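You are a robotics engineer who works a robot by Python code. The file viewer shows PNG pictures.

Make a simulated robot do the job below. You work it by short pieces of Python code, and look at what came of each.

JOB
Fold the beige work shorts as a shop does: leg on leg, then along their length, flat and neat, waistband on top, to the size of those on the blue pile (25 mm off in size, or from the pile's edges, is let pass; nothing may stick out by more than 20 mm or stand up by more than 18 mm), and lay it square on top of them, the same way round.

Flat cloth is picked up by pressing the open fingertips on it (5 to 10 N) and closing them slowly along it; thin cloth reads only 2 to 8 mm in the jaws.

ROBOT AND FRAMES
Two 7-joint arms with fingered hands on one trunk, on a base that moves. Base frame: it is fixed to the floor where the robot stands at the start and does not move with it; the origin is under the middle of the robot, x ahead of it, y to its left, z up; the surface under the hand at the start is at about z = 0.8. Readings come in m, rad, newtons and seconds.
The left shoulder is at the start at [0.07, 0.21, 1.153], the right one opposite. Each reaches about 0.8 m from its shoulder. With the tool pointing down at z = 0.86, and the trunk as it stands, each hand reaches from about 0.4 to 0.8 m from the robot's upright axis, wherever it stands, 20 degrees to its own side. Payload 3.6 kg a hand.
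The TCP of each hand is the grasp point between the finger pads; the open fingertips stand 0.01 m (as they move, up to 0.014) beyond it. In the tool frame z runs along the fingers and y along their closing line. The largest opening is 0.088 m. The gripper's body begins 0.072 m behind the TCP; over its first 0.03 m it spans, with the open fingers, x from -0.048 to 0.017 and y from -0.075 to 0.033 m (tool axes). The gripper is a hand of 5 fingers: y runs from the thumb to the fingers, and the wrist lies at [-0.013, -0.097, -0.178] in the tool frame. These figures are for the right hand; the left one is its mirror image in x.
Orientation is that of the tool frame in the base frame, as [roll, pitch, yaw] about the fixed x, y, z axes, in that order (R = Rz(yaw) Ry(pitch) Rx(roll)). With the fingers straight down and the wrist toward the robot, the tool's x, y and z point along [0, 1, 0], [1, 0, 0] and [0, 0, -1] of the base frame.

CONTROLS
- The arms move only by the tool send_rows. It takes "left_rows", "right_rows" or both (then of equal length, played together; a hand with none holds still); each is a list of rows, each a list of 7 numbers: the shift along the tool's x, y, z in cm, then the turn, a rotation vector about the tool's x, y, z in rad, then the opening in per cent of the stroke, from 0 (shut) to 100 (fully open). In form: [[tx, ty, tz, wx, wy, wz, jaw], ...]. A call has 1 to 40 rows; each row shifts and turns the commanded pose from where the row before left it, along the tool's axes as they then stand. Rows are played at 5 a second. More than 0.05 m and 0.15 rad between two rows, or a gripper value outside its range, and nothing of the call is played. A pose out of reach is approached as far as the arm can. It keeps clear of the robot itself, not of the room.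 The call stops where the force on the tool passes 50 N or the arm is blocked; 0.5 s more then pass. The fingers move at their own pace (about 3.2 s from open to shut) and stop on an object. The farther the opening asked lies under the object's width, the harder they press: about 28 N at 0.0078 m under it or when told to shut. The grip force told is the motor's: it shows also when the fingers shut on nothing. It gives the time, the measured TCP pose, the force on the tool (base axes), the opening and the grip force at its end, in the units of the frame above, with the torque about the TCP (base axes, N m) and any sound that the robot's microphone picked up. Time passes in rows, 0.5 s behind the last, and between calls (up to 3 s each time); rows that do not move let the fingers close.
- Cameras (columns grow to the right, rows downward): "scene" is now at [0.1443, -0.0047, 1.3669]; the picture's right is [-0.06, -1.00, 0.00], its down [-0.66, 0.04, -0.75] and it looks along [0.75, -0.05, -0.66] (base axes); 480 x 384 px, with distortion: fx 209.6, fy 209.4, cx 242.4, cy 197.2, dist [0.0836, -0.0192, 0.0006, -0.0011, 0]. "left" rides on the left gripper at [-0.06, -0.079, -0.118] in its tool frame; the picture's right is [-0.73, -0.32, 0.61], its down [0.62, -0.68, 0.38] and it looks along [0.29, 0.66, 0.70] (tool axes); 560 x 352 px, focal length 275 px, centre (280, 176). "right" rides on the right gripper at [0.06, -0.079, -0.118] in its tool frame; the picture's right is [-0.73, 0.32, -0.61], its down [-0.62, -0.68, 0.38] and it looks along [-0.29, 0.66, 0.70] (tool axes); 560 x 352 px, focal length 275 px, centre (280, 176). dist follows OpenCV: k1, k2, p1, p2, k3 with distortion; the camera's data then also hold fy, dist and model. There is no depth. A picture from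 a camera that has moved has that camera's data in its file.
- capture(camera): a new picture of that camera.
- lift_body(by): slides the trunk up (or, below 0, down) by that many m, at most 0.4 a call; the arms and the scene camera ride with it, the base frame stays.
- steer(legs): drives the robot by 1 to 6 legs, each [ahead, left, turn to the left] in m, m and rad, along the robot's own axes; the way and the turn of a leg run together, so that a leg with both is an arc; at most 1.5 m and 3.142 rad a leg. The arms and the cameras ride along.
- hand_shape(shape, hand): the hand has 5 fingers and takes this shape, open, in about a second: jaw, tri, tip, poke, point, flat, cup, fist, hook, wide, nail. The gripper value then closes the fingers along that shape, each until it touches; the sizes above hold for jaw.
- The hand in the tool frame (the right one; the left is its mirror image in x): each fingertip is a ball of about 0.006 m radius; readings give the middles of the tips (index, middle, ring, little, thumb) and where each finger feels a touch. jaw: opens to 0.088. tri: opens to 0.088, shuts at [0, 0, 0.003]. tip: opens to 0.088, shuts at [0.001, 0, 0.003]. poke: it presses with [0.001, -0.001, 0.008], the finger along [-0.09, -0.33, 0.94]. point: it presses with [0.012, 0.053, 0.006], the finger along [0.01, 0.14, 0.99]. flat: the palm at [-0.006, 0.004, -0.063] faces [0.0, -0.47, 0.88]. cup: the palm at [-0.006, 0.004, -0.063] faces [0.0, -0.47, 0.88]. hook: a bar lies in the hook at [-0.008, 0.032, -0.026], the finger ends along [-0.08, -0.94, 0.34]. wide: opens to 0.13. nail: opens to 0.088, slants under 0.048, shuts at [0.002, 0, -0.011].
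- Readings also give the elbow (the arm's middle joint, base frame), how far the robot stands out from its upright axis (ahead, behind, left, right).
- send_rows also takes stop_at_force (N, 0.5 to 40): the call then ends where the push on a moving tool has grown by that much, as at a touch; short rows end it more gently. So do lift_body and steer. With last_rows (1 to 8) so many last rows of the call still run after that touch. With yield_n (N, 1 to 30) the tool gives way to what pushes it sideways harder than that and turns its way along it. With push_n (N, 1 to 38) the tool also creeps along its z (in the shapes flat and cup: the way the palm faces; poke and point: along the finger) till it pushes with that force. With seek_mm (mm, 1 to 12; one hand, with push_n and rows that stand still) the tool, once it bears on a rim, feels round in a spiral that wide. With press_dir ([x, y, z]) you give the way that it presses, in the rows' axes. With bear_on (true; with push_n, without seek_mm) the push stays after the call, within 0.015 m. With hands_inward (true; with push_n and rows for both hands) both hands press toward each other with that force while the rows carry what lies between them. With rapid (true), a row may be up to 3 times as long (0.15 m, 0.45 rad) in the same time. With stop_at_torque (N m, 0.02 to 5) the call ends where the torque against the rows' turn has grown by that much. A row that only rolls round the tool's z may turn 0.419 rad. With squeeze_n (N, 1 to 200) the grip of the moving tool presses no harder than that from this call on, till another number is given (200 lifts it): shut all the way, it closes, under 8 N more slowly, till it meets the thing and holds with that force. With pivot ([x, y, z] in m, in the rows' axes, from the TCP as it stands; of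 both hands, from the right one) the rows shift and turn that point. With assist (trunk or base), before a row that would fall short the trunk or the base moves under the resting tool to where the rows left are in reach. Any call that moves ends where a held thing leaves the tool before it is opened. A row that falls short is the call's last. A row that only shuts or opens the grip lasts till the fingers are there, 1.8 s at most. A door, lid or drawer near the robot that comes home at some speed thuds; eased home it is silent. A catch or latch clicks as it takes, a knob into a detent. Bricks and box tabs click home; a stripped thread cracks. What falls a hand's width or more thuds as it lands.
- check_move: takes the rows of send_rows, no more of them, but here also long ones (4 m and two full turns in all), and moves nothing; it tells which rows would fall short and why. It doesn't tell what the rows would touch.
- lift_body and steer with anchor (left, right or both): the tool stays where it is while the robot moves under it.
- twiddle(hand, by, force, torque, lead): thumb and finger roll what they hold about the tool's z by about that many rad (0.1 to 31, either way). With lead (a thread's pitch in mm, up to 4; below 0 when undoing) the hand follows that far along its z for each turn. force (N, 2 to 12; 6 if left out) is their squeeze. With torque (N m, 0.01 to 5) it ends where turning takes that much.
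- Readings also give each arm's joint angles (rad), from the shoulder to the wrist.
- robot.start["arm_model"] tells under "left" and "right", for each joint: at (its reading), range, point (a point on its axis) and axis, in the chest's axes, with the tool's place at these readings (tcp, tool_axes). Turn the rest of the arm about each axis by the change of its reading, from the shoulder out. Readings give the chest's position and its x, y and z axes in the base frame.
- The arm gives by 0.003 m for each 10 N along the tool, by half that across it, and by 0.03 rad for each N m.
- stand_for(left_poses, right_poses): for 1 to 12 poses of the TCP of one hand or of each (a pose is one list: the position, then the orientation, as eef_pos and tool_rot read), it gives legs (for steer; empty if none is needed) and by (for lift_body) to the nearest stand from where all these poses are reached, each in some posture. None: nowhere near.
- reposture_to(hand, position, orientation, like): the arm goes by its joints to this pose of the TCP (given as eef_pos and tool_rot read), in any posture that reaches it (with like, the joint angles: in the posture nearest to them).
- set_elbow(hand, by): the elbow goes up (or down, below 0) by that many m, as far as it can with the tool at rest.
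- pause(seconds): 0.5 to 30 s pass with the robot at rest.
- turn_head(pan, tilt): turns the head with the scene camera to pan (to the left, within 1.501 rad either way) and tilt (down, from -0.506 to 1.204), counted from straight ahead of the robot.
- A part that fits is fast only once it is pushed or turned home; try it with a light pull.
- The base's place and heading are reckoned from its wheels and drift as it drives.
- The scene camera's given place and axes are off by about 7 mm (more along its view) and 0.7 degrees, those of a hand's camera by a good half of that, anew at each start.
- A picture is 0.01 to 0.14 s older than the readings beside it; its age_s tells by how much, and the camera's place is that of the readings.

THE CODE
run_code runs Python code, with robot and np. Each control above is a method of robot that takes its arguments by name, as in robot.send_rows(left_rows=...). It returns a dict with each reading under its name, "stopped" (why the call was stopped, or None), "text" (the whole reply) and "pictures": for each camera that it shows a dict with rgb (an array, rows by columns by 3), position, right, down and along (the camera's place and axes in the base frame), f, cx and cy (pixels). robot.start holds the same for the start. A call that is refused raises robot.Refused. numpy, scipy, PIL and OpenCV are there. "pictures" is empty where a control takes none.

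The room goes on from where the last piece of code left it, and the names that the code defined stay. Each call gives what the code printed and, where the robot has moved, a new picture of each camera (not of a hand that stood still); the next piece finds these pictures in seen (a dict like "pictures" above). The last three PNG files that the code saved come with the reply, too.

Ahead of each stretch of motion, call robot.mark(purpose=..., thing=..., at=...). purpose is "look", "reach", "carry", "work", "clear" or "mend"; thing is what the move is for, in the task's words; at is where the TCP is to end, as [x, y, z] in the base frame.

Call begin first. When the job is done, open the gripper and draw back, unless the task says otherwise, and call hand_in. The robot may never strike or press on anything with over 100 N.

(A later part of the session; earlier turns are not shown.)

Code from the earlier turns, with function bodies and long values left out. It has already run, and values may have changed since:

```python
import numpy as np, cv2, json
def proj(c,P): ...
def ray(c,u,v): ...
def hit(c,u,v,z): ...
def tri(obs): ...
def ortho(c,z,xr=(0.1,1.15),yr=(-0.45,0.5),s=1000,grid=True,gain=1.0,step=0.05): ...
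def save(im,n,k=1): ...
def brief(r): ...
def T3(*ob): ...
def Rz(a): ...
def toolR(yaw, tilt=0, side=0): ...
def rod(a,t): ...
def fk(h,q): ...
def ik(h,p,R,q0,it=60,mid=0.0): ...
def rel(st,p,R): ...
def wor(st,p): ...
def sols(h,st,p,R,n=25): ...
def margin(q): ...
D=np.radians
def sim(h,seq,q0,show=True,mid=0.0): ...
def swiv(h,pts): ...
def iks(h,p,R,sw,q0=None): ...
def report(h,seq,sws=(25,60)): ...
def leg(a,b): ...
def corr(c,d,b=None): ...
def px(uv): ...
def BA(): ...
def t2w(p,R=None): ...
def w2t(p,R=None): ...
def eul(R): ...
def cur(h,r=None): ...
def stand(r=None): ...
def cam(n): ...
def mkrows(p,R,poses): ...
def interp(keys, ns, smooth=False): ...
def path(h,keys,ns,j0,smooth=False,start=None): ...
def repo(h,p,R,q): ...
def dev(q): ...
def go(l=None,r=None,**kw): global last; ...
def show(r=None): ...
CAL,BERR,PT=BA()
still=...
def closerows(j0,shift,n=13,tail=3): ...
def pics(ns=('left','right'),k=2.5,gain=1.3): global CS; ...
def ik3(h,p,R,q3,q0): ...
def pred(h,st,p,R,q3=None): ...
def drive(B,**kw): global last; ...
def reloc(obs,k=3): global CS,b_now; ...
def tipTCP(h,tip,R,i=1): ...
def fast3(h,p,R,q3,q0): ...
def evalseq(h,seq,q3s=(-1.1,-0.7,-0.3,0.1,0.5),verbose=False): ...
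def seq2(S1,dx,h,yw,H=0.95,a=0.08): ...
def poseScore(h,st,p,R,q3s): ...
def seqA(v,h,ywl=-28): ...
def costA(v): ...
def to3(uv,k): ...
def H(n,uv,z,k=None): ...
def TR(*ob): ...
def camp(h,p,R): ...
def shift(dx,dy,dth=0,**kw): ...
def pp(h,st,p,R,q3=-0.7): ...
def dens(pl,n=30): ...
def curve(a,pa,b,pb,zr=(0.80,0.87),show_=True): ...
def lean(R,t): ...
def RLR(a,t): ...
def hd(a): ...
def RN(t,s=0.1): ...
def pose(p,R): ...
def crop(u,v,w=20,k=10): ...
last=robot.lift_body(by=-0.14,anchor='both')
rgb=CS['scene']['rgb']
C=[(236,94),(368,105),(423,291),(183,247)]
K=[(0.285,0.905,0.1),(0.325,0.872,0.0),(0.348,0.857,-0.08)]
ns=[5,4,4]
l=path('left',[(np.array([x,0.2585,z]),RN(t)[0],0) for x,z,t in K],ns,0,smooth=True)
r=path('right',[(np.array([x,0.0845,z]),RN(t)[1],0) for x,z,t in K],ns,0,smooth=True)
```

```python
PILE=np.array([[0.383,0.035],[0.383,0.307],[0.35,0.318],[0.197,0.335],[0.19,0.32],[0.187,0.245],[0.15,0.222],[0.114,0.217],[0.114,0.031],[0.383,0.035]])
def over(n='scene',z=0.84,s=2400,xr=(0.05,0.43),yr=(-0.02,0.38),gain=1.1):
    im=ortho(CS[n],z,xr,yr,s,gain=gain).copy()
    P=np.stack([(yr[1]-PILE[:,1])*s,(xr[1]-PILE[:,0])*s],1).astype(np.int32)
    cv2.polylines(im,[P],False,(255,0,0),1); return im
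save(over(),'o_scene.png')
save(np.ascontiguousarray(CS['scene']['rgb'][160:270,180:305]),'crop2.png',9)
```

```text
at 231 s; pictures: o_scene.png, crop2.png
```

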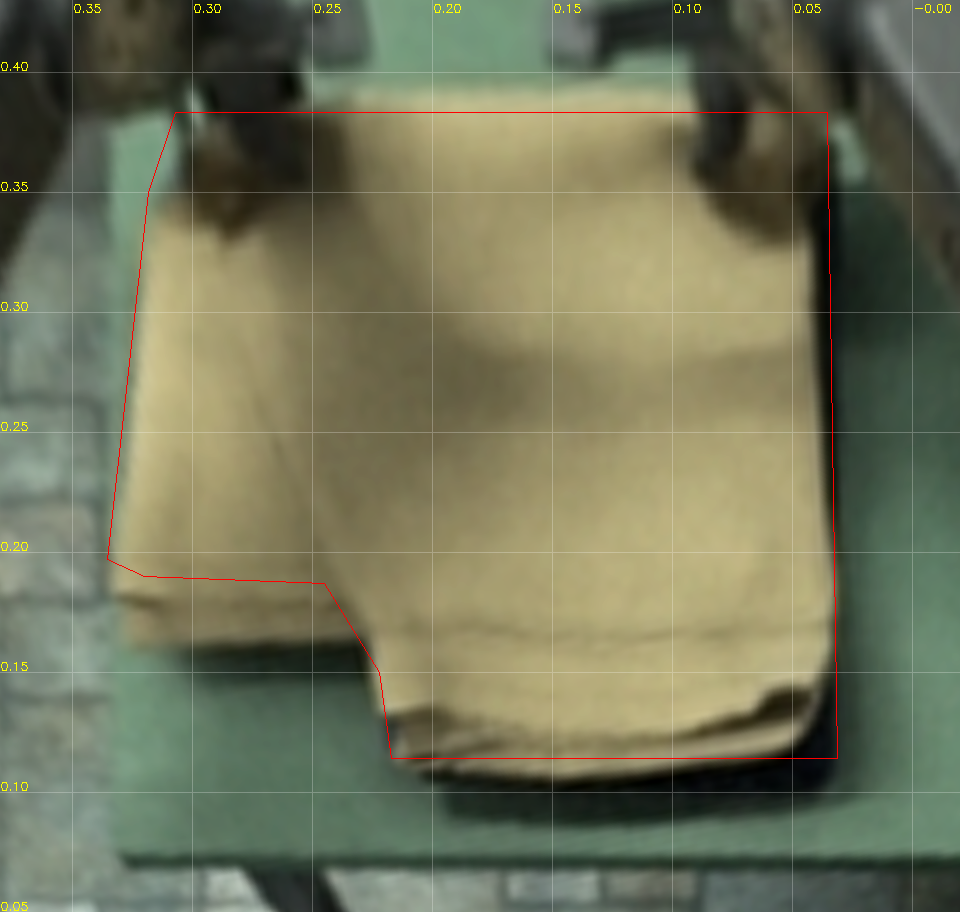

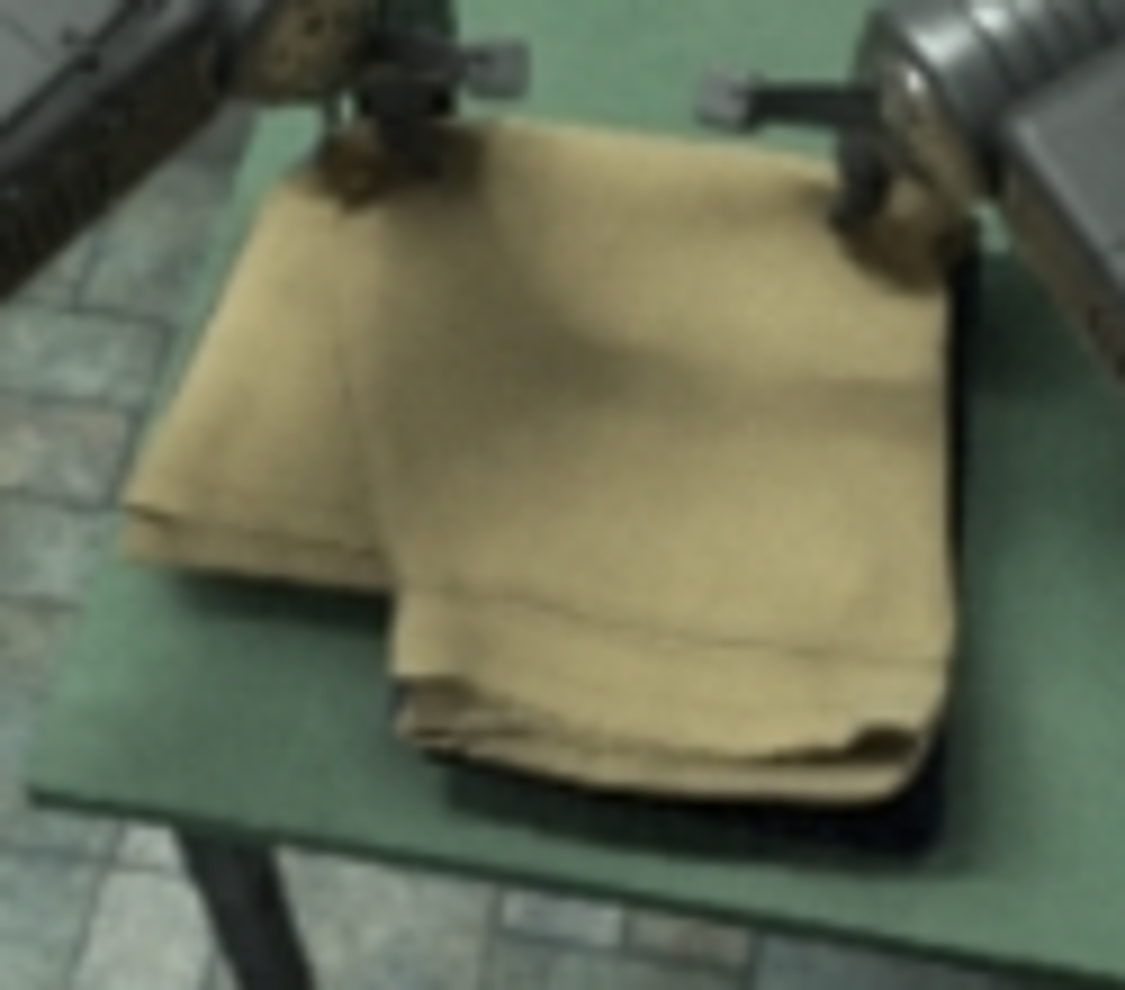

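```python
RL,RR=RN(-0.08)
K=[(0.357,0.848,0),(0.381,0.848,45),(0.425,0.849,45)]
ns=[3,8,7]
l=path('left',[(np.array([x,0.2585,z]),RL,j) for x,z,j in K],ns,0)
r=path('right',[(np.array([x,0.0840,z]),RR,j) for x,z,j in K],ns,0)
print(robot.check_move(left_rows=l,right_rows=r)['text'][:40])
go(l[:3],r[:3]); show()
robot.mark(purpose='clear',thing='folded beige shorts',at=list(w2t([0.425,0.084,0.849])))
go(l[3:],r[3:]); show(); pics(('left','right','scene'))
```

```text
every row is in reach
left fingertips at
t 232.5 stopped None stand [-0.263  0.102  0.071  1.25 ]
left [0.3559 0.2587 0.8495] z [-0.08 -0.1  -0.99] y [ 1.   -0.01 -0.08] F [-2.3, -0.3, 2.2] w 0.0052 gf 28.1 elb [0.004 0.406 1.047] q [ 0.76  0.32 -0.81  1.19  0.51 -1.06  0.56]
right [0.3565 0.0837 0.8494] z [-0.08  0.1  -0.99] y [ 1.    0.01 -0.08] F [-2.7, -0.2, 2.3] w 0.0061 gf 28.0 elb [ 0.034 -0.118  1.029] q [ 0.7   0.16 -0.74  1.21  0.26 -1.17  0.75]
  + left joints allow a turn about the tool's z of [1.047, -0.698]
  + right joints allow a turn about the tool's z of [0.524, -1.396]
t 237.0 stopped None stand [-0.26   0.102  0.071  1.25 ]
left [0.4255 0.2585 0.8478] z [-0.08 -0.1  -0.99] y [ 1.   -0.01 -0.08] F [-0.2, 0.6, 0.2] w 0.0391 gf 0.0 elb [0.06  0.339 1.101] q [ 1.    0.08 -0.78  0.56  0.62 -0.84  0.3 ]
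right [0.4266 0.0846 0.8474] z [-0.08  0.1  -0.99] y [ 1.    0.01 -0.08] F [0.0, -0.7, -0.8] w 0.0398 gf 0.2 elb [ 0.078 -0.066  1.086] q [ 0.94 -0.   -0.7   0.65  0.34 -0.92  0.57]
  + left joints allow a turn about the tool's z of [0.175, -0.524]
  + right joints allow a turn about the tool's z of [0.349, -0.524]
at 237 s; pictures: scene, right, left, left.png, right.png, scene.png
```

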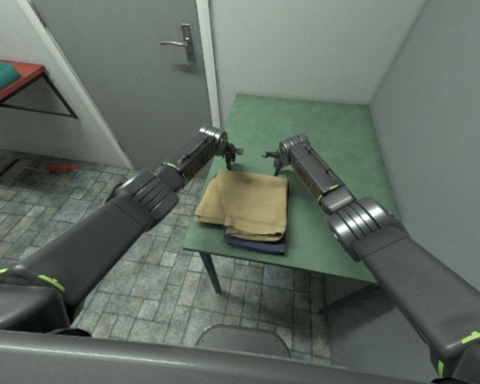

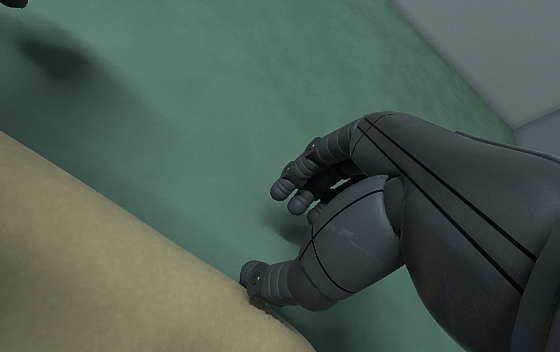

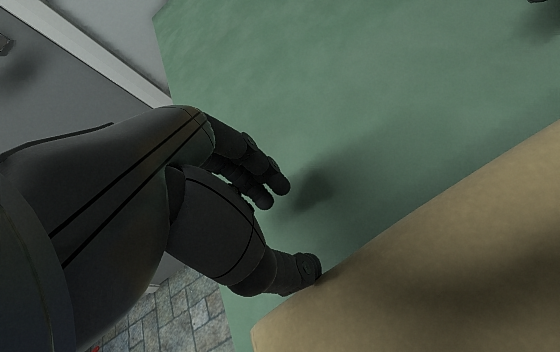

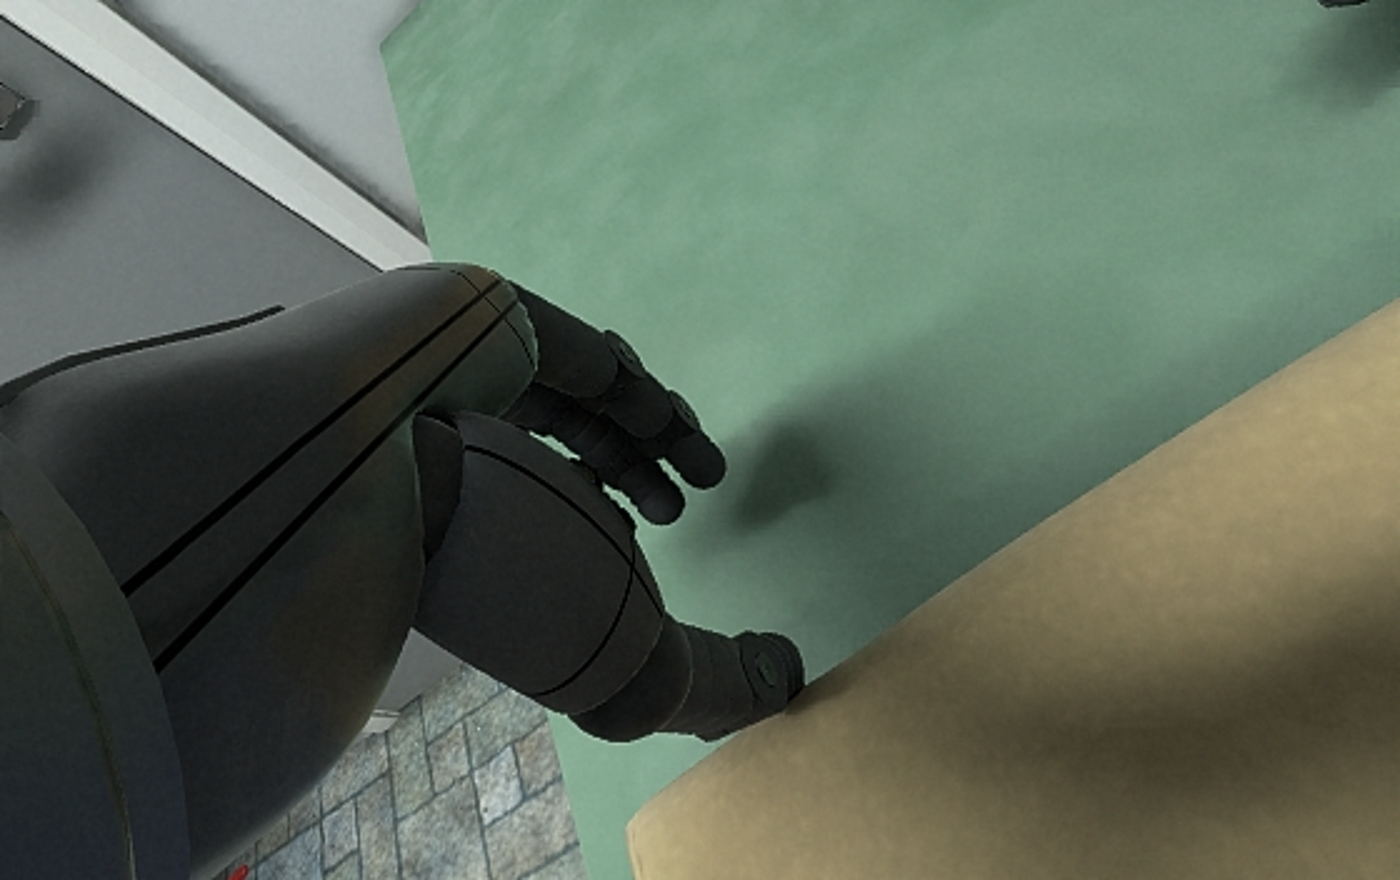

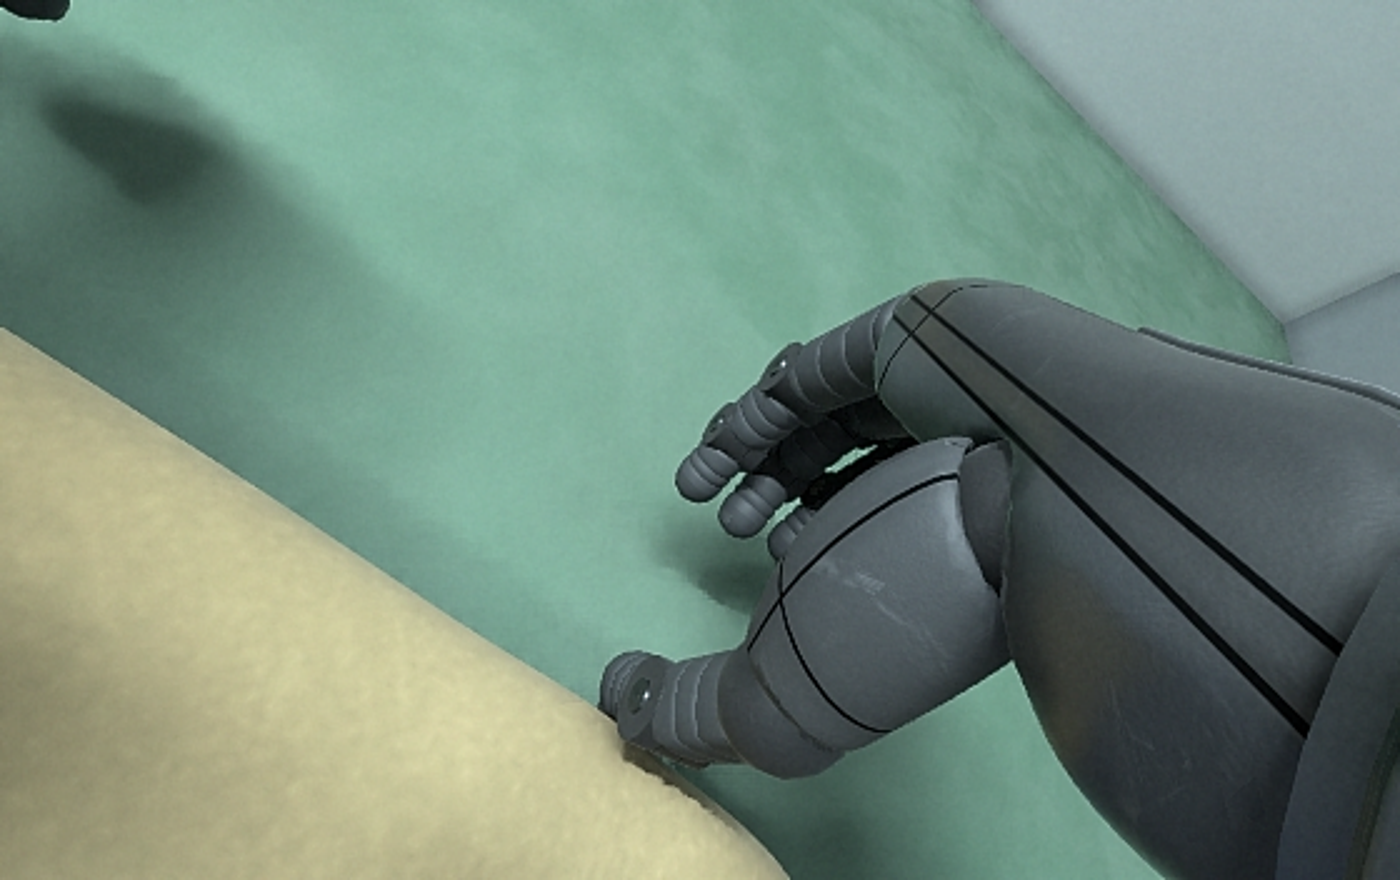

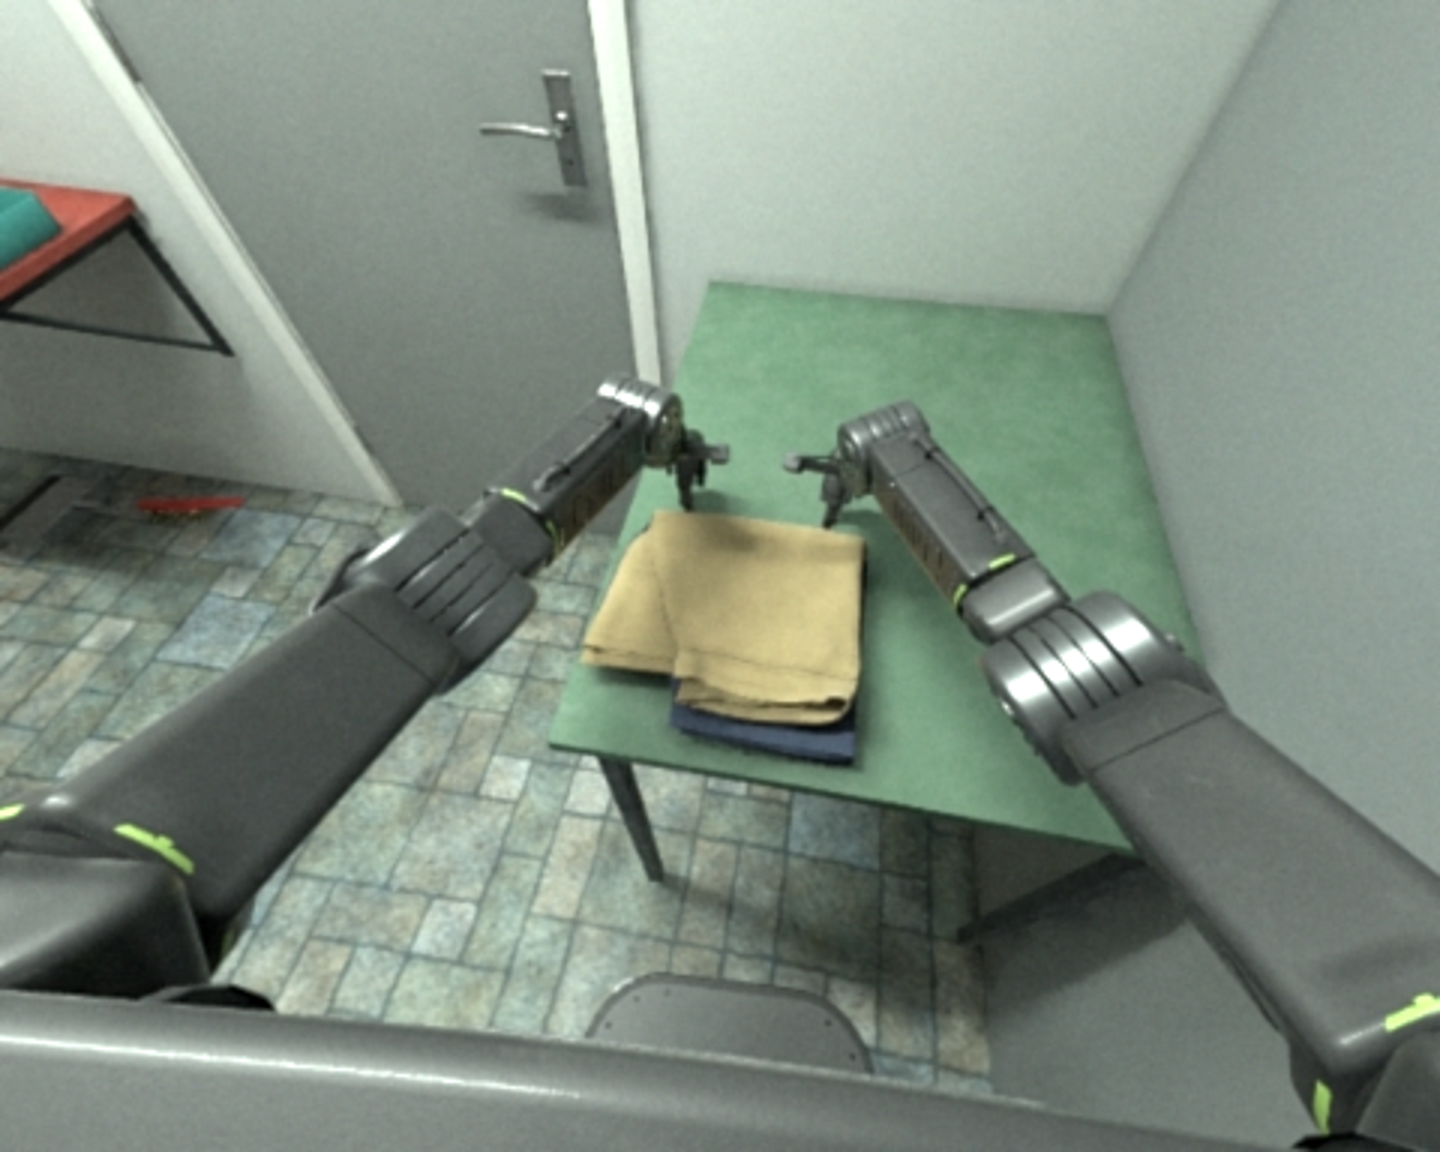

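```python
save(over(),'o_scene.png')
save(np.ascontiguousarray(CS['scene']['rgb'][160:270,180:305]),'crop2.png',9)
for uv in [(632,820),(700,765),(1000,550),(1398,303)]: print('L',uv,[np.round(H('left',uv,z),3) for z in (0.84,0.85,0.86)])
for uv in [(2,328),(300,516),(590,703),(740,825)]: print('R',uv,[np.round(H('right',uv,z),3) for z in (0.84,0.85,0.86)])
for uv in [(657,511),(760,520),(865,539)]: print('S',uv,[np.round(H('scene',uv,z),3) for z in (0.84,0.85,0.86)])
```

```text
L (632, 820) [array([0.389, 0.303, 0.84 ]), array([0.387, 0.296, 0.85 ]), array([0.384, 0.29 , 0.86 ])]
L (700, 765) [array([0.391, 0.284, 0.84 ]), array([0.389, 0.278, 0.85 ]), array([0.386, 0.273, 0.86 ])]
L (1000, 550) [array([0.395, 0.21 , 0.84 ]), array([0.392, 0.21 , 0.85 ]), array([0.389, 0.21 , 0.86 ])]
L (1398, 303) [array([0.395, 0.136, 0.84 ]), array([0.392, 0.142, 0.85 ]), array([0.389, 0.147, 0.86 ])]
R (2, 328) [array([0.395, 0.206, 0.84 ]), array([0.393, 0.201, 0.85 ]), array([0.39 , 0.195, 0.86 ])]
R (300, 516) [array([0.395, 0.153, 0.84 ]), array([0.392, 0.151, 0.85 ]), array([0.39 , 0.149, 0.86 ])]
R (590, 703) [array([0.395, 0.089, 0.84 ]), array([0.392, 0.092, 0.85 ]), array([0.389, 0.095, 0.86 ])]
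R (740, 825) [array([0.39 , 0.048, 0.84 ]), array([0.388, 0.054, 0.85 ]), array([0.385, 0.06 , 0.86 ])]
S (657, 511) [array([0.393, 0.298, 0.84 ]), array([0.385, 0.295, 0.85 ]), array([0.376, 0.292, 0.86 ])]
S (760, 520) [array([0.401, 0.166, 0.84 ]), array([0.392, 0.165, 0.85 ]), array([0.384, 0.164, 0.86 ])]
S (865, 539) [array([0.393, 0.034, 0.84 ]), array([0.384, 0.035, 0.85 ]), array([0.375, 0.037, 0.86 ])]
at 237 s; pictures: o_scene.png, crop2.png
```

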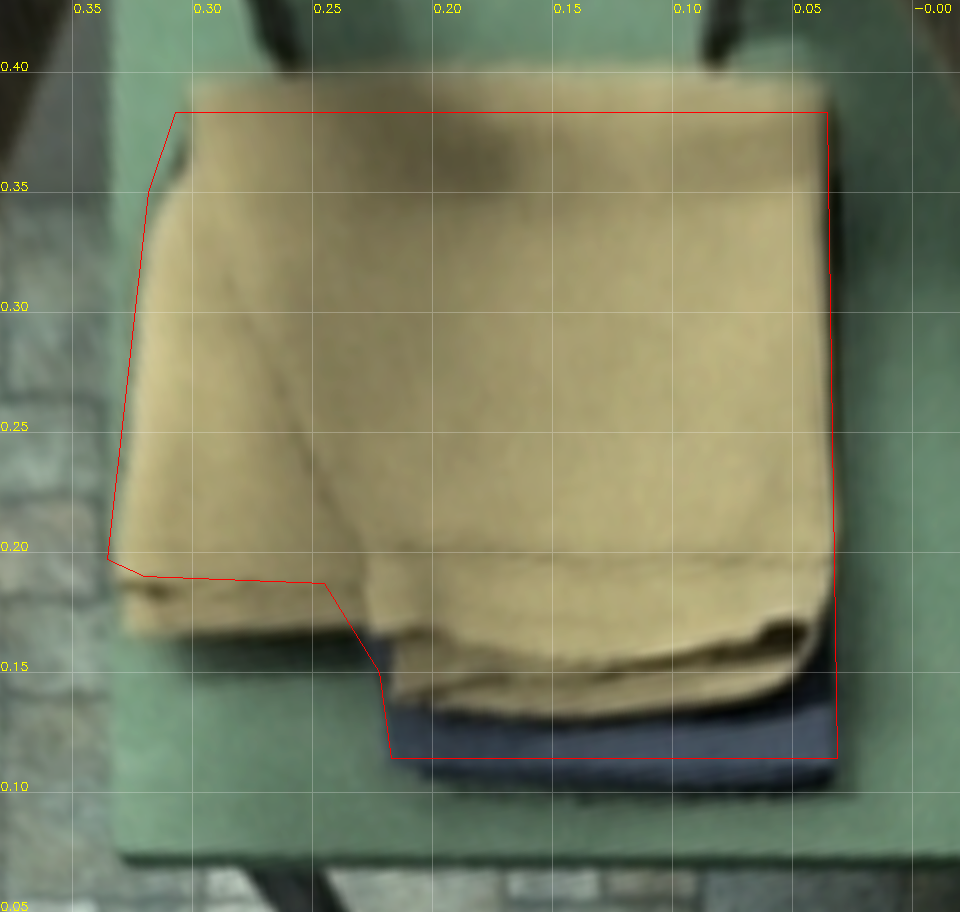

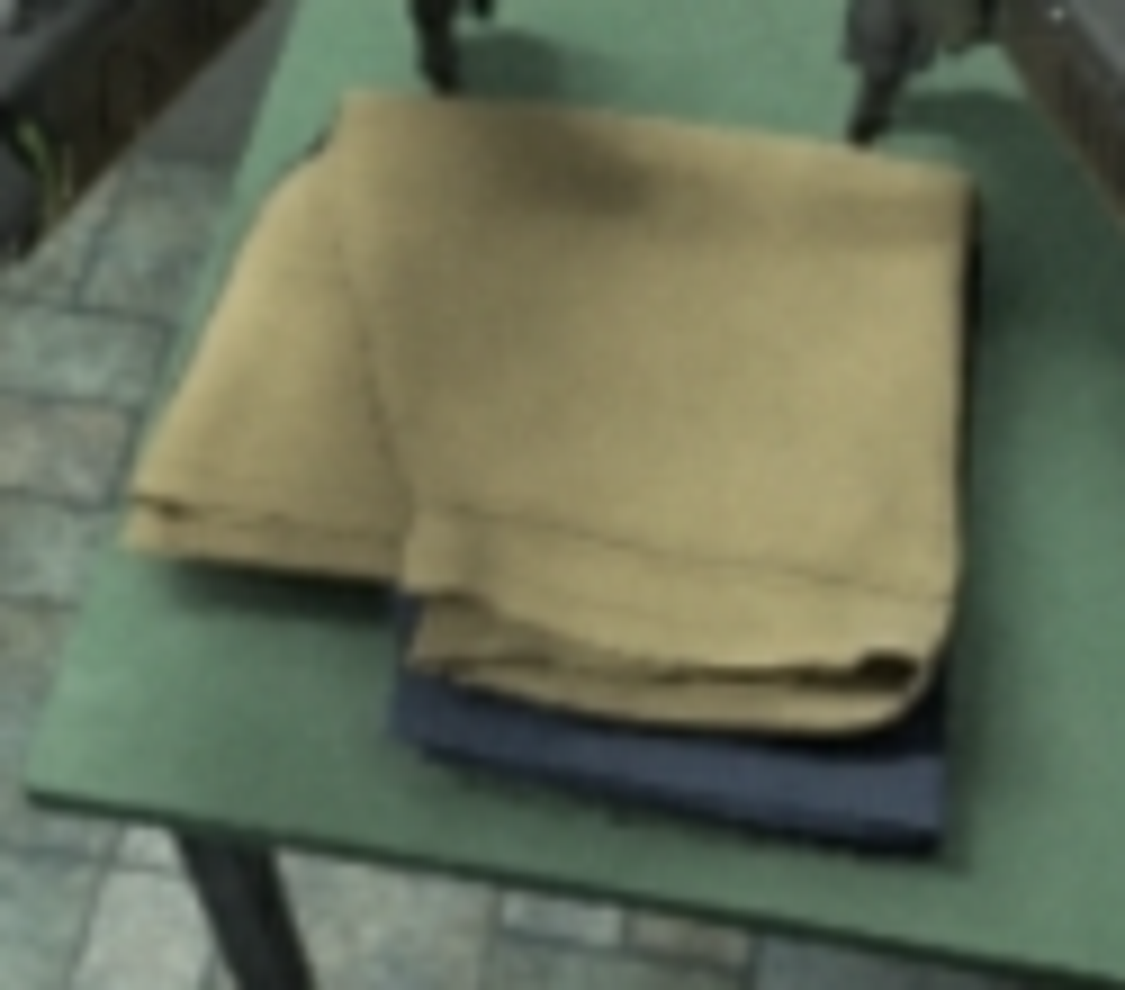

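```python
RL=toolR(D(-20),0.0,-0.08); RR=toolR(D(20),0.0,0.08)
robot.mark(purpose='mend',thing='waistband of the beige shorts',at=list(w2t([0.195,0.062,0.885])))
l=path('left',[(np.array([0.424,0.257,0.882]),RN(-0.04)[0],45),(np.array([0.31,0.228,0.897]),toolR(D(-11),0.05,-0.09),45),(np.array([0.197,0.20,0.888]),RL,45)],[3,5,5],45,smooth=True)
r=path('right',[(np.array([0.424,0.083,0.882]),RN(-0.04)[1],45),(np.array([0.31,0.072,0.897]),toolR(D(11),0.05,0.09),45),(np.array([0.197,0.062,0.888]),RR,45)],[3,5,5],45,smooth=True)
print(robot.check_move(left_rows=l,right_rows=r)['text'][:200])
print(camp('left',np.array([0.197,0.20,0.888]),RL),camp('right',np.array([0.197,0.062,0.888]),RR),camp('left',np.array([0.31,0.228,0.897]),toolR(D(-11),0.05,-0.09)),camp('right',np.array([0.31,0.072,0.897]),toolR(D(11),0.05,0.09)))
for q3 in (-0.7,-1.0): pred('right',stand(),np.array([0.197,0.062,0.888]),RR,q3)
```

```text
every row is in reach
left fingertips at the last pose, as now bent (base frame): [[0.21, 0.177, 0.885], [0.214, 0.191, 0.884], [0.22, 0.203, 0.886], [0.226, 0.215, 0.895], [0.163, 0.201, 0.884]]
righ
[0.1055 0.1797 1.0104] [0.1055 0.0823 1.0104] [0.2173 0.1956 1.0158] [0.2173 0.1044 1.0158]
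r [0.197 0.062 0.888] e 0.000 q [ 0.3   0.45 -0.7   2.04  0.29 -1.34  0.59] elb [-0.064 -0.214  0.986] wr [0.115 0.004 1.064] wr rel [ 0.37 -0.12 -0.19]
r [0.197 0.062 0.888] e 0.000 q [ 0.53  0.63 -1.    2.04  0.37 -1.25  0.87] elb [-0.02  -0.254  1.033] wr [0.115 0.004 1.064] wr rel [ 0.37 -0.12 -0.19]
at 237 s; pictures: scene
```

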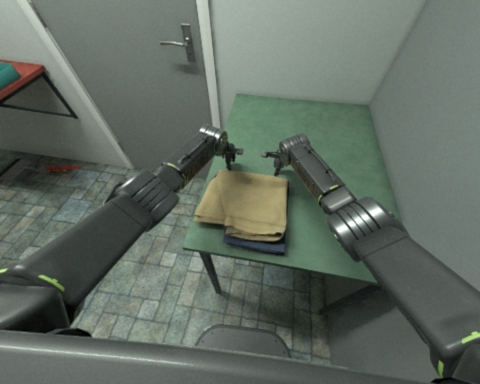

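```python
go(l,r); show(); pics(('left','right','scene'))
```

```text
t 240.9 stopped None stand [-0.262  0.101  0.071  1.25 ]
left [0.197  0.2012 0.8879] z [-0.03 -0.08 -1.  ] y [ 0.94 -0.34  0.  ] F [0.0, 0.6, 0.1] w 0.0391 gf 0.1 elb [-0.08   0.475  1.02 ] q [ 0.48  0.58 -0.88  1.99  0.46 -1.21  0.61]
right [0.1962 0.0618 0.8879] z [-0.02  0.08 -1.  ] y [0.94 0.34 0.  ] F [0.2, -0.4, -0.5] w 0.0398 gf 0.0 elb [-0.055 -0.229  0.998] q [ 0.36  0.52 -0.78  2.05  0.31 -1.32  0.68]
  + left joints allow a turn about the tool's z of [2.967, -0.349]
  + right joints allow a turn about the tool's z of [0.175, -3.491]
at 241 s; pictures: scene, right, left, left.png, right.png, scene.png
```

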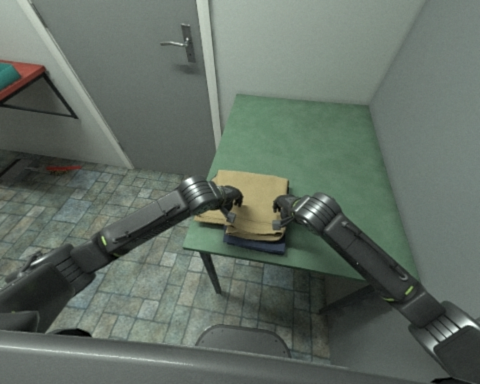

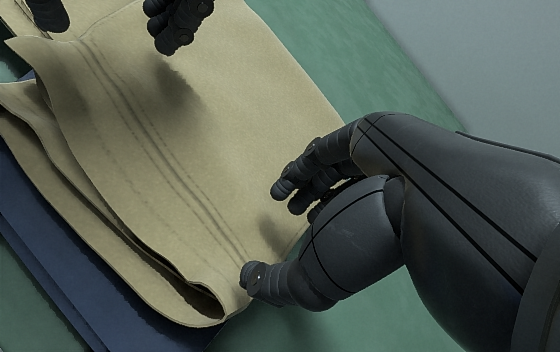

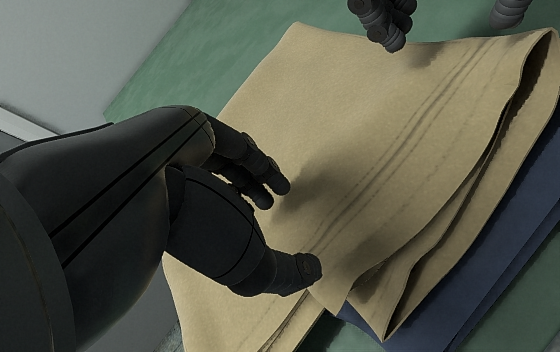

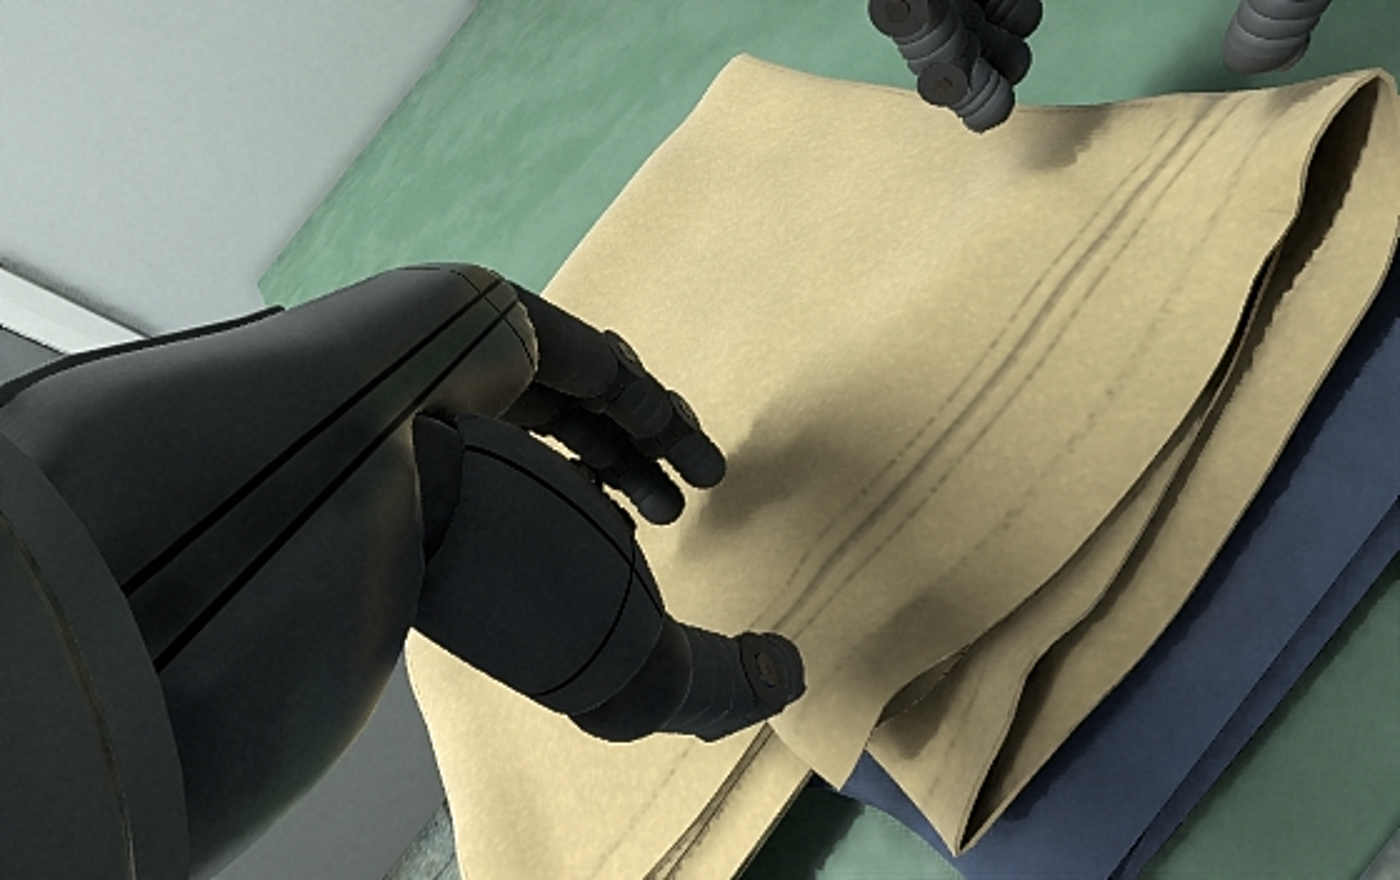

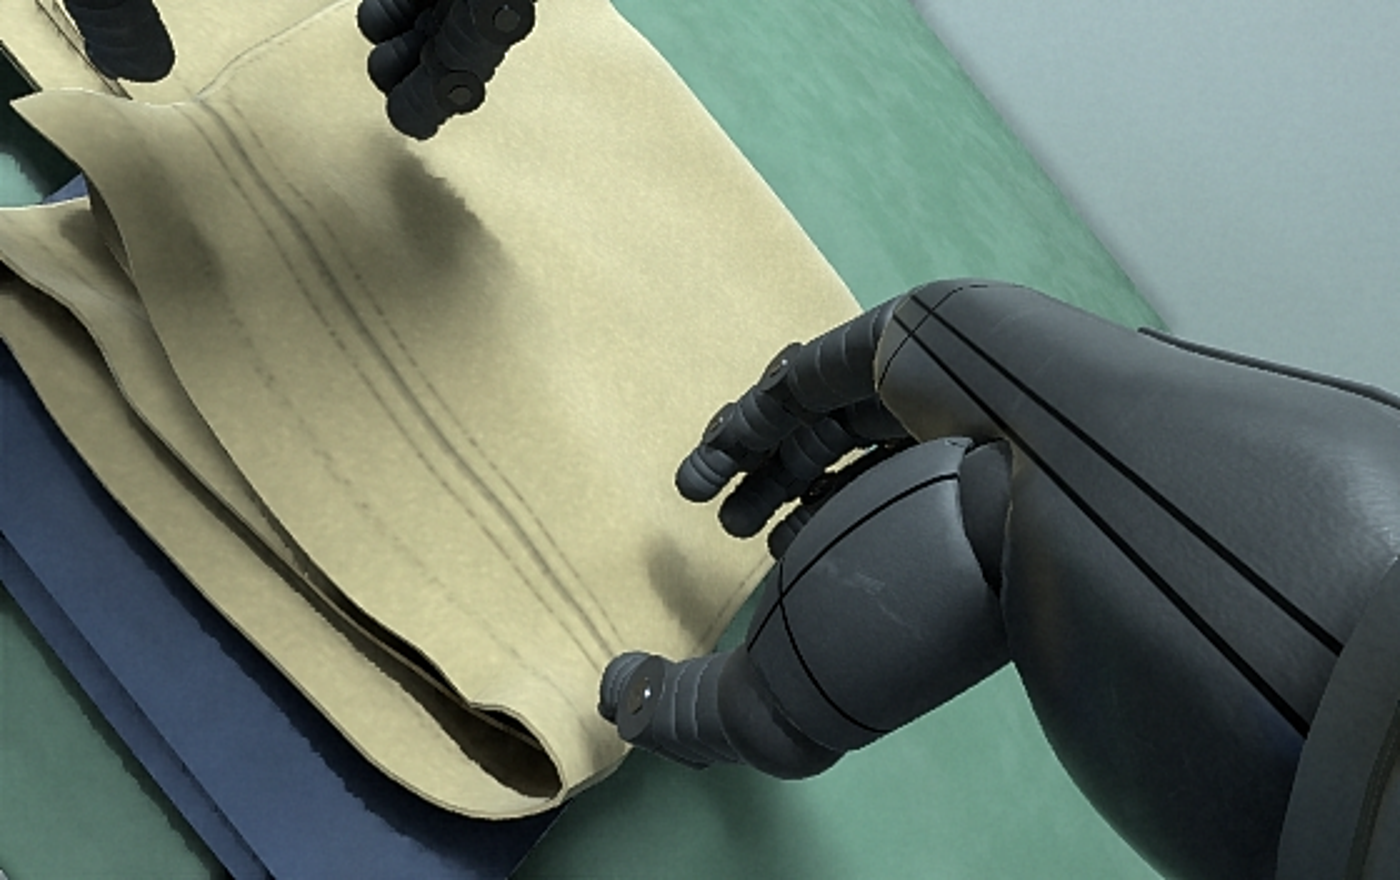

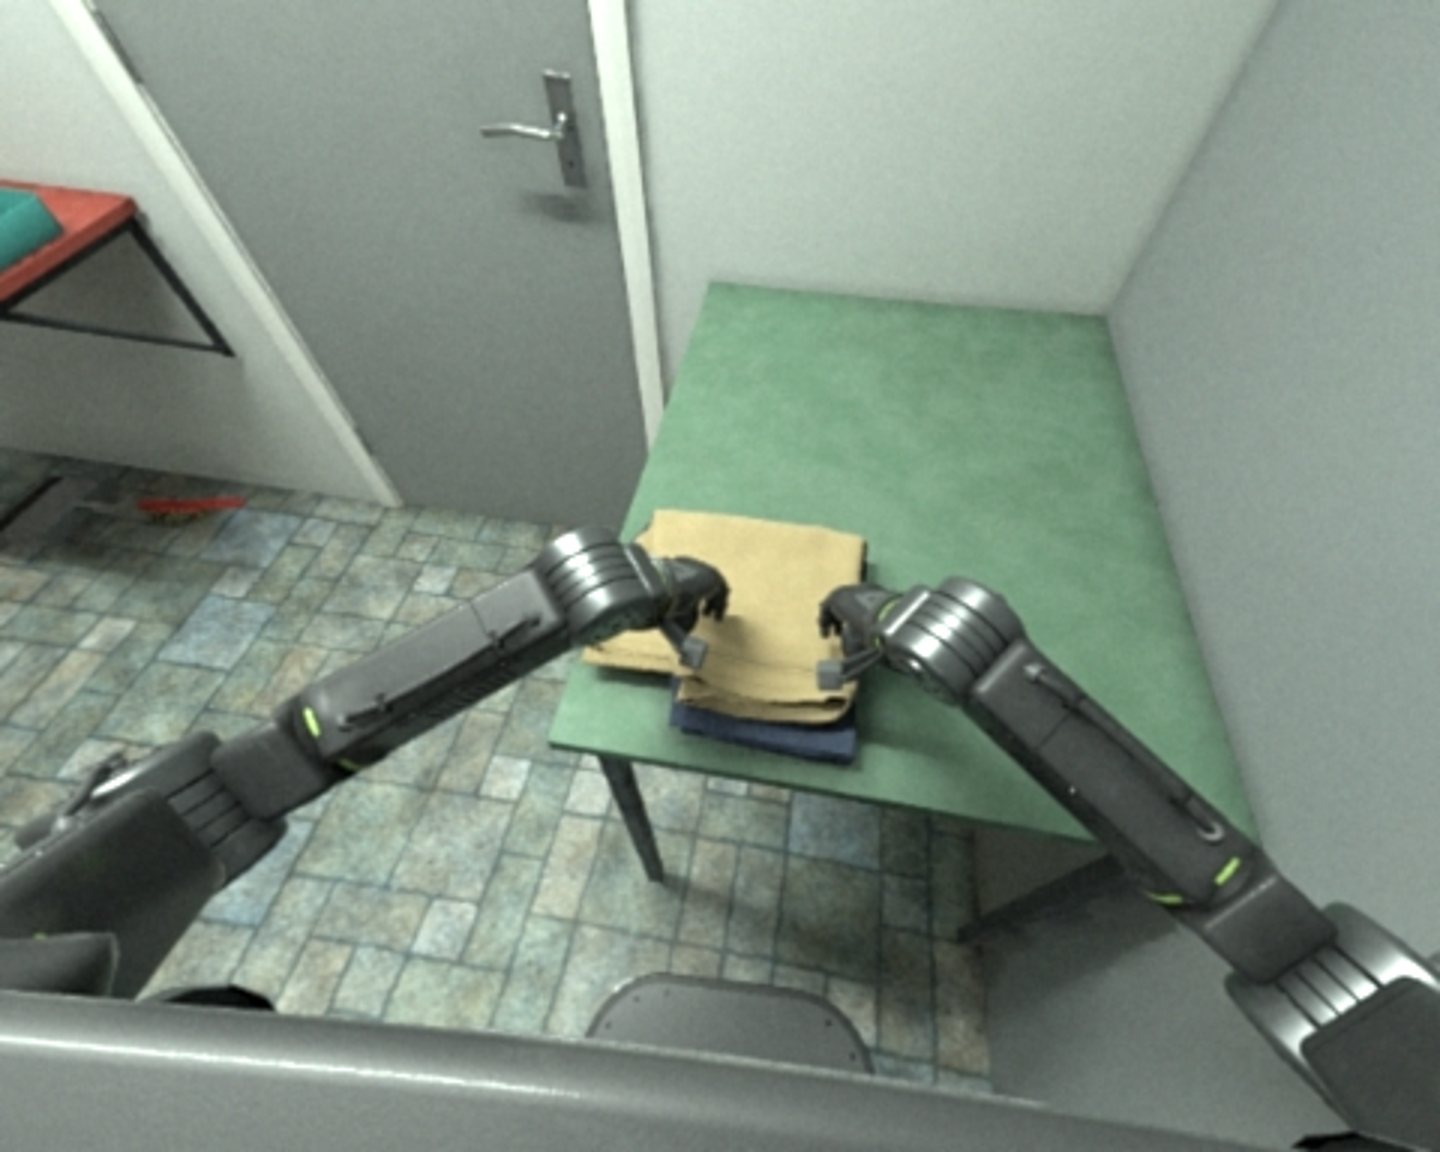

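```python
print('top outer corner',TR(('left',(840,790)),('right',(12,102))))
print('low outer corner',TR(('left',(957,855)),('scene',(679,705))))
print('crease corner',TR(('left',(1382,70)),('right',(563,795))))
print('kink',TR(('left',(1297,213)),('right',(470,703))))
print('nose R',TR(('left',(742,54)),('scene',(865,538))))
zr=(0.82,0.88)
print('edge1');curve('right',[(90,178),(135,290),(185,390),(295,548),(380,625),(440,668),(510,710),(545,750)],'left',[(840,790),(880,712),(905,682),(1000,620),(1110,515),(1200,395),(1255,280),(1297,213),(1310,155),(1345,100),(1382,70)],zr)
print('edge4');curve('right',[(5,345),(85,460),(200,600),(290,695),(380,770),(470,815)],'left',[(957,855),(1060,755),(1150,655),(1230,530),(1320,375),(1385,280),(1399,230)],zr)
print('stitch');curve('right',[(205,105),(260,185),(320,265),(400,385),(480,500),(540,585),(600,660)],'left',[(775,628),(830,565),(920,465),(1010,350),(1090,250),(1150,180),(1215,100)],zr)
print('pile edge');curve('right',[(5,540),(130,700),(260,865)],'left',[(1110,875),(1230,700),(1395,495)],(0.8,0.85))
```

```text
top outer corner (array([0.1539, 0.2214, 0.8641]), [array([-0.4, -0.4]), array([-0.6,  0.2])])
low outer corner (array([0.1356, 0.2157, 0.8372]), [array([ 4.5, -3.8]), array([-0.9, -0.4])])
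crease corner (array([0.1529, 0.0456, 0.8721]), [array([0.8, 0.2]), array([ 0.5, -0.5])])
kink (array([0.154 , 0.0693, 0.8584]), [array([-0.1, -0. ]), array([-0.1,  0.1])])
nose R (array([0.3817, 0.0353, 0.8534]), [array([-0.2,  0. ]), array([0. , 0.1])])
edge1
    (90, 178) [0.158 0.205 0.86 ] d 1 amb [0.851 0.873]
    (135, 290) [0.152 0.178 0.858] d 0 amb [0.854 0.862]
    (185, 390) [0.148 0.154 0.859] d 0 amb [0.85  0.868]
    (295, 548) [0.156 0.124 0.821] d 5 amb [0.82  0.865]
    (380, 625) [0.154 0.094 0.845] d 0 amb [0.835 0.853]
    (440, 668) [0.151 0.079 0.867] d 0 amb [0.85  0.873]
    (510, 710) [0.153 0.065 0.876] d 0 amb [0.867 0.88 ]
    (545, 750) [0.156 0.053 0.869] d 0 amb [0.853 0.879]
edge4
    (5, 345) [0.134 0.191 0.83 ] d 0 amb [0.82 0.85]
    (85, 460) [0.13  0.154 0.846] d 0 amb [0.82  0.862]
    (200, 600) [0.135 0.124 0.82 ] d 6 amb [0.82  0.836]
    (290, 695) [0.137 0.095 0.82 ] d 10 amb [0.82  0.835]
    (380, 770) [0.137 0.07  0.844] d 0 amb [0.82  0.849]
    (470, 815) [0.147 0.049 0.835] d 23 amb [0.828 0.841]
stitch
    (205, 105) [0.181 0.205 0.876] d 2 amb [0.874 0.88 ]
    (260, 185) [0.183 0.188 0.87 ] d 0 amb [0.841 0.88 ]
    (320, 265) [0.195 0.18  0.847] d 0 amb [0.82 0.87]
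    (400, 385) [0.175 0.13  0.878] d 3 amb [0.82 0.88]
    (480, 500) [0.172 0.101 0.88 ] d 8 amb [0.82 0.88]
    (540, 585) [0.172 0.08  0.879] d 9 amb [0.846 0.88 ]
    (600, 660) [0.174 0.059 0.875] d 7 amb [0.82  0.877]
pile edge
    (5, 540) [0.113 0.144 0.849] d 13 amb [0.8   0.849]
    (130, 700) [0.114 0.11  0.837] d 10 amb [0.8  0.84]
    (260, 865) [0.116 0.069 0.8  ] d 111 amb [0.8   0.802]
at 241 s; pictures: none, as the robot has not moved
```

```python
RL=toolR(D(-20),0.12,-0.05); RR=toolR(D(20),0.12,0.05)
robot.mark(purpose='mend',thing='waistband of the beige shorts',at=list(w2t([0.166,0.062,0.845])))
l=path('left',[(np.array([0.197,0.198,0.868]),RL,45),(np.array([0.196,0.198,0.847]),RL,45)],[3,4],45)
r=path('right',[(np.array([0.197,0.063,0.868]),RR,45),(np.array([0.196,0.063,0.847]),RR,45)],[3,4],45)
go(l,r); show()
pl,Rl=cur('left'); pr,Rr=cur('right')
n=10
l=still(4,45)+[list(Rl.T@np.array([-3.0/n,0,0]))+[0,0,0,45]]*n
r=still(4,45)+[list(Rr.T@np.array([-3.0/n,0,0]))+[0,0,0,45]]*n
go(l,r,push_n=3); show(); pics(('left','right','scene'))
for h in ('left','right'):
    p,R=cur(h); print(h,[np.round(p+R@np.array(t),3) for t in last[h+'_fingertips']])
```

```text
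t 242.9 stopped None stand [-0.264  0.101  0.071  1.25 ]
left [0.1955 0.1977 0.8504] z [ 0.09 -0.09 -0.99] y [ 0.93 -0.34  0.12] F [0.1, 1.4, 9.6] w 0.0398 gf 0.0 elb [-0.104  0.473  1.007] q [ 0.38  0.58 -0.92  1.93  0.26 -1.01  0.66]
right [0.1955 0.0629 0.85  ] z [ 0.09  0.09 -0.99] y [0.93 0.34 0.11] F [-0.3, -0.2, 7.8] w 0.0391 gf 0.0 elb [-0.081 -0.231  0.988] q [ 0.26  0.52 -0.82  1.98  0.12 -1.11  0.71]
  + left joints allow a turn about the tool's z of [3.665, -0.873]
  + right joints allow a turn about the tool's z of [0.698, -4.014]
t 246.4 stopped None stand [-0.263  0.101  0.071  1.25 ]
left [0.1656 0.1984 0.8493] z [ 0.09 -0.09 -0.99] y [ 0.93 -0.34  0.12] F [0.8, 0.8, 2.0] w 0.0398 gf 0.1 elb [-0.126  0.483  1.005] q [ 0.3   0.62 -0.92  2.04  0.19 -1.03  0.7 ]
right [0.1657 0.0626 0.8472] z [ 0.09  0.09 -0.99] y [0.93 0.34 0.12] F [2.3, -0.4, 3.1] w 0.0302 gf 0.9 elb [-0.103 -0.239  0.984] q [ 0.18  0.54 -0.82  2.07  0.05 -1.13  0.75]
  + left joints allow a turn about the tool's z of [4.014, -0.873]
  + right joints allow a turn about the tool's z of [0.698, -4.363]
left [array([0.189, 0.185, 0.849]), array([0.193, 0.197, 0.849]), array([0.198, 0.211, 0.851]), array([0.202, 0.224, 0.86 ]), array([0.14 , 0.207, 0.844])]
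right [array([0.183, 0.074, 0.847]), array([0.19 , 0.062, 0.846]), array([0.19 , 0.046, 0.847]), array([0.194, 0.034, 0.858]), array([0.147, 0.056, 0.843])]
at 246 s; pictures: scene, right, left, left.png, right.png, scene.png
```

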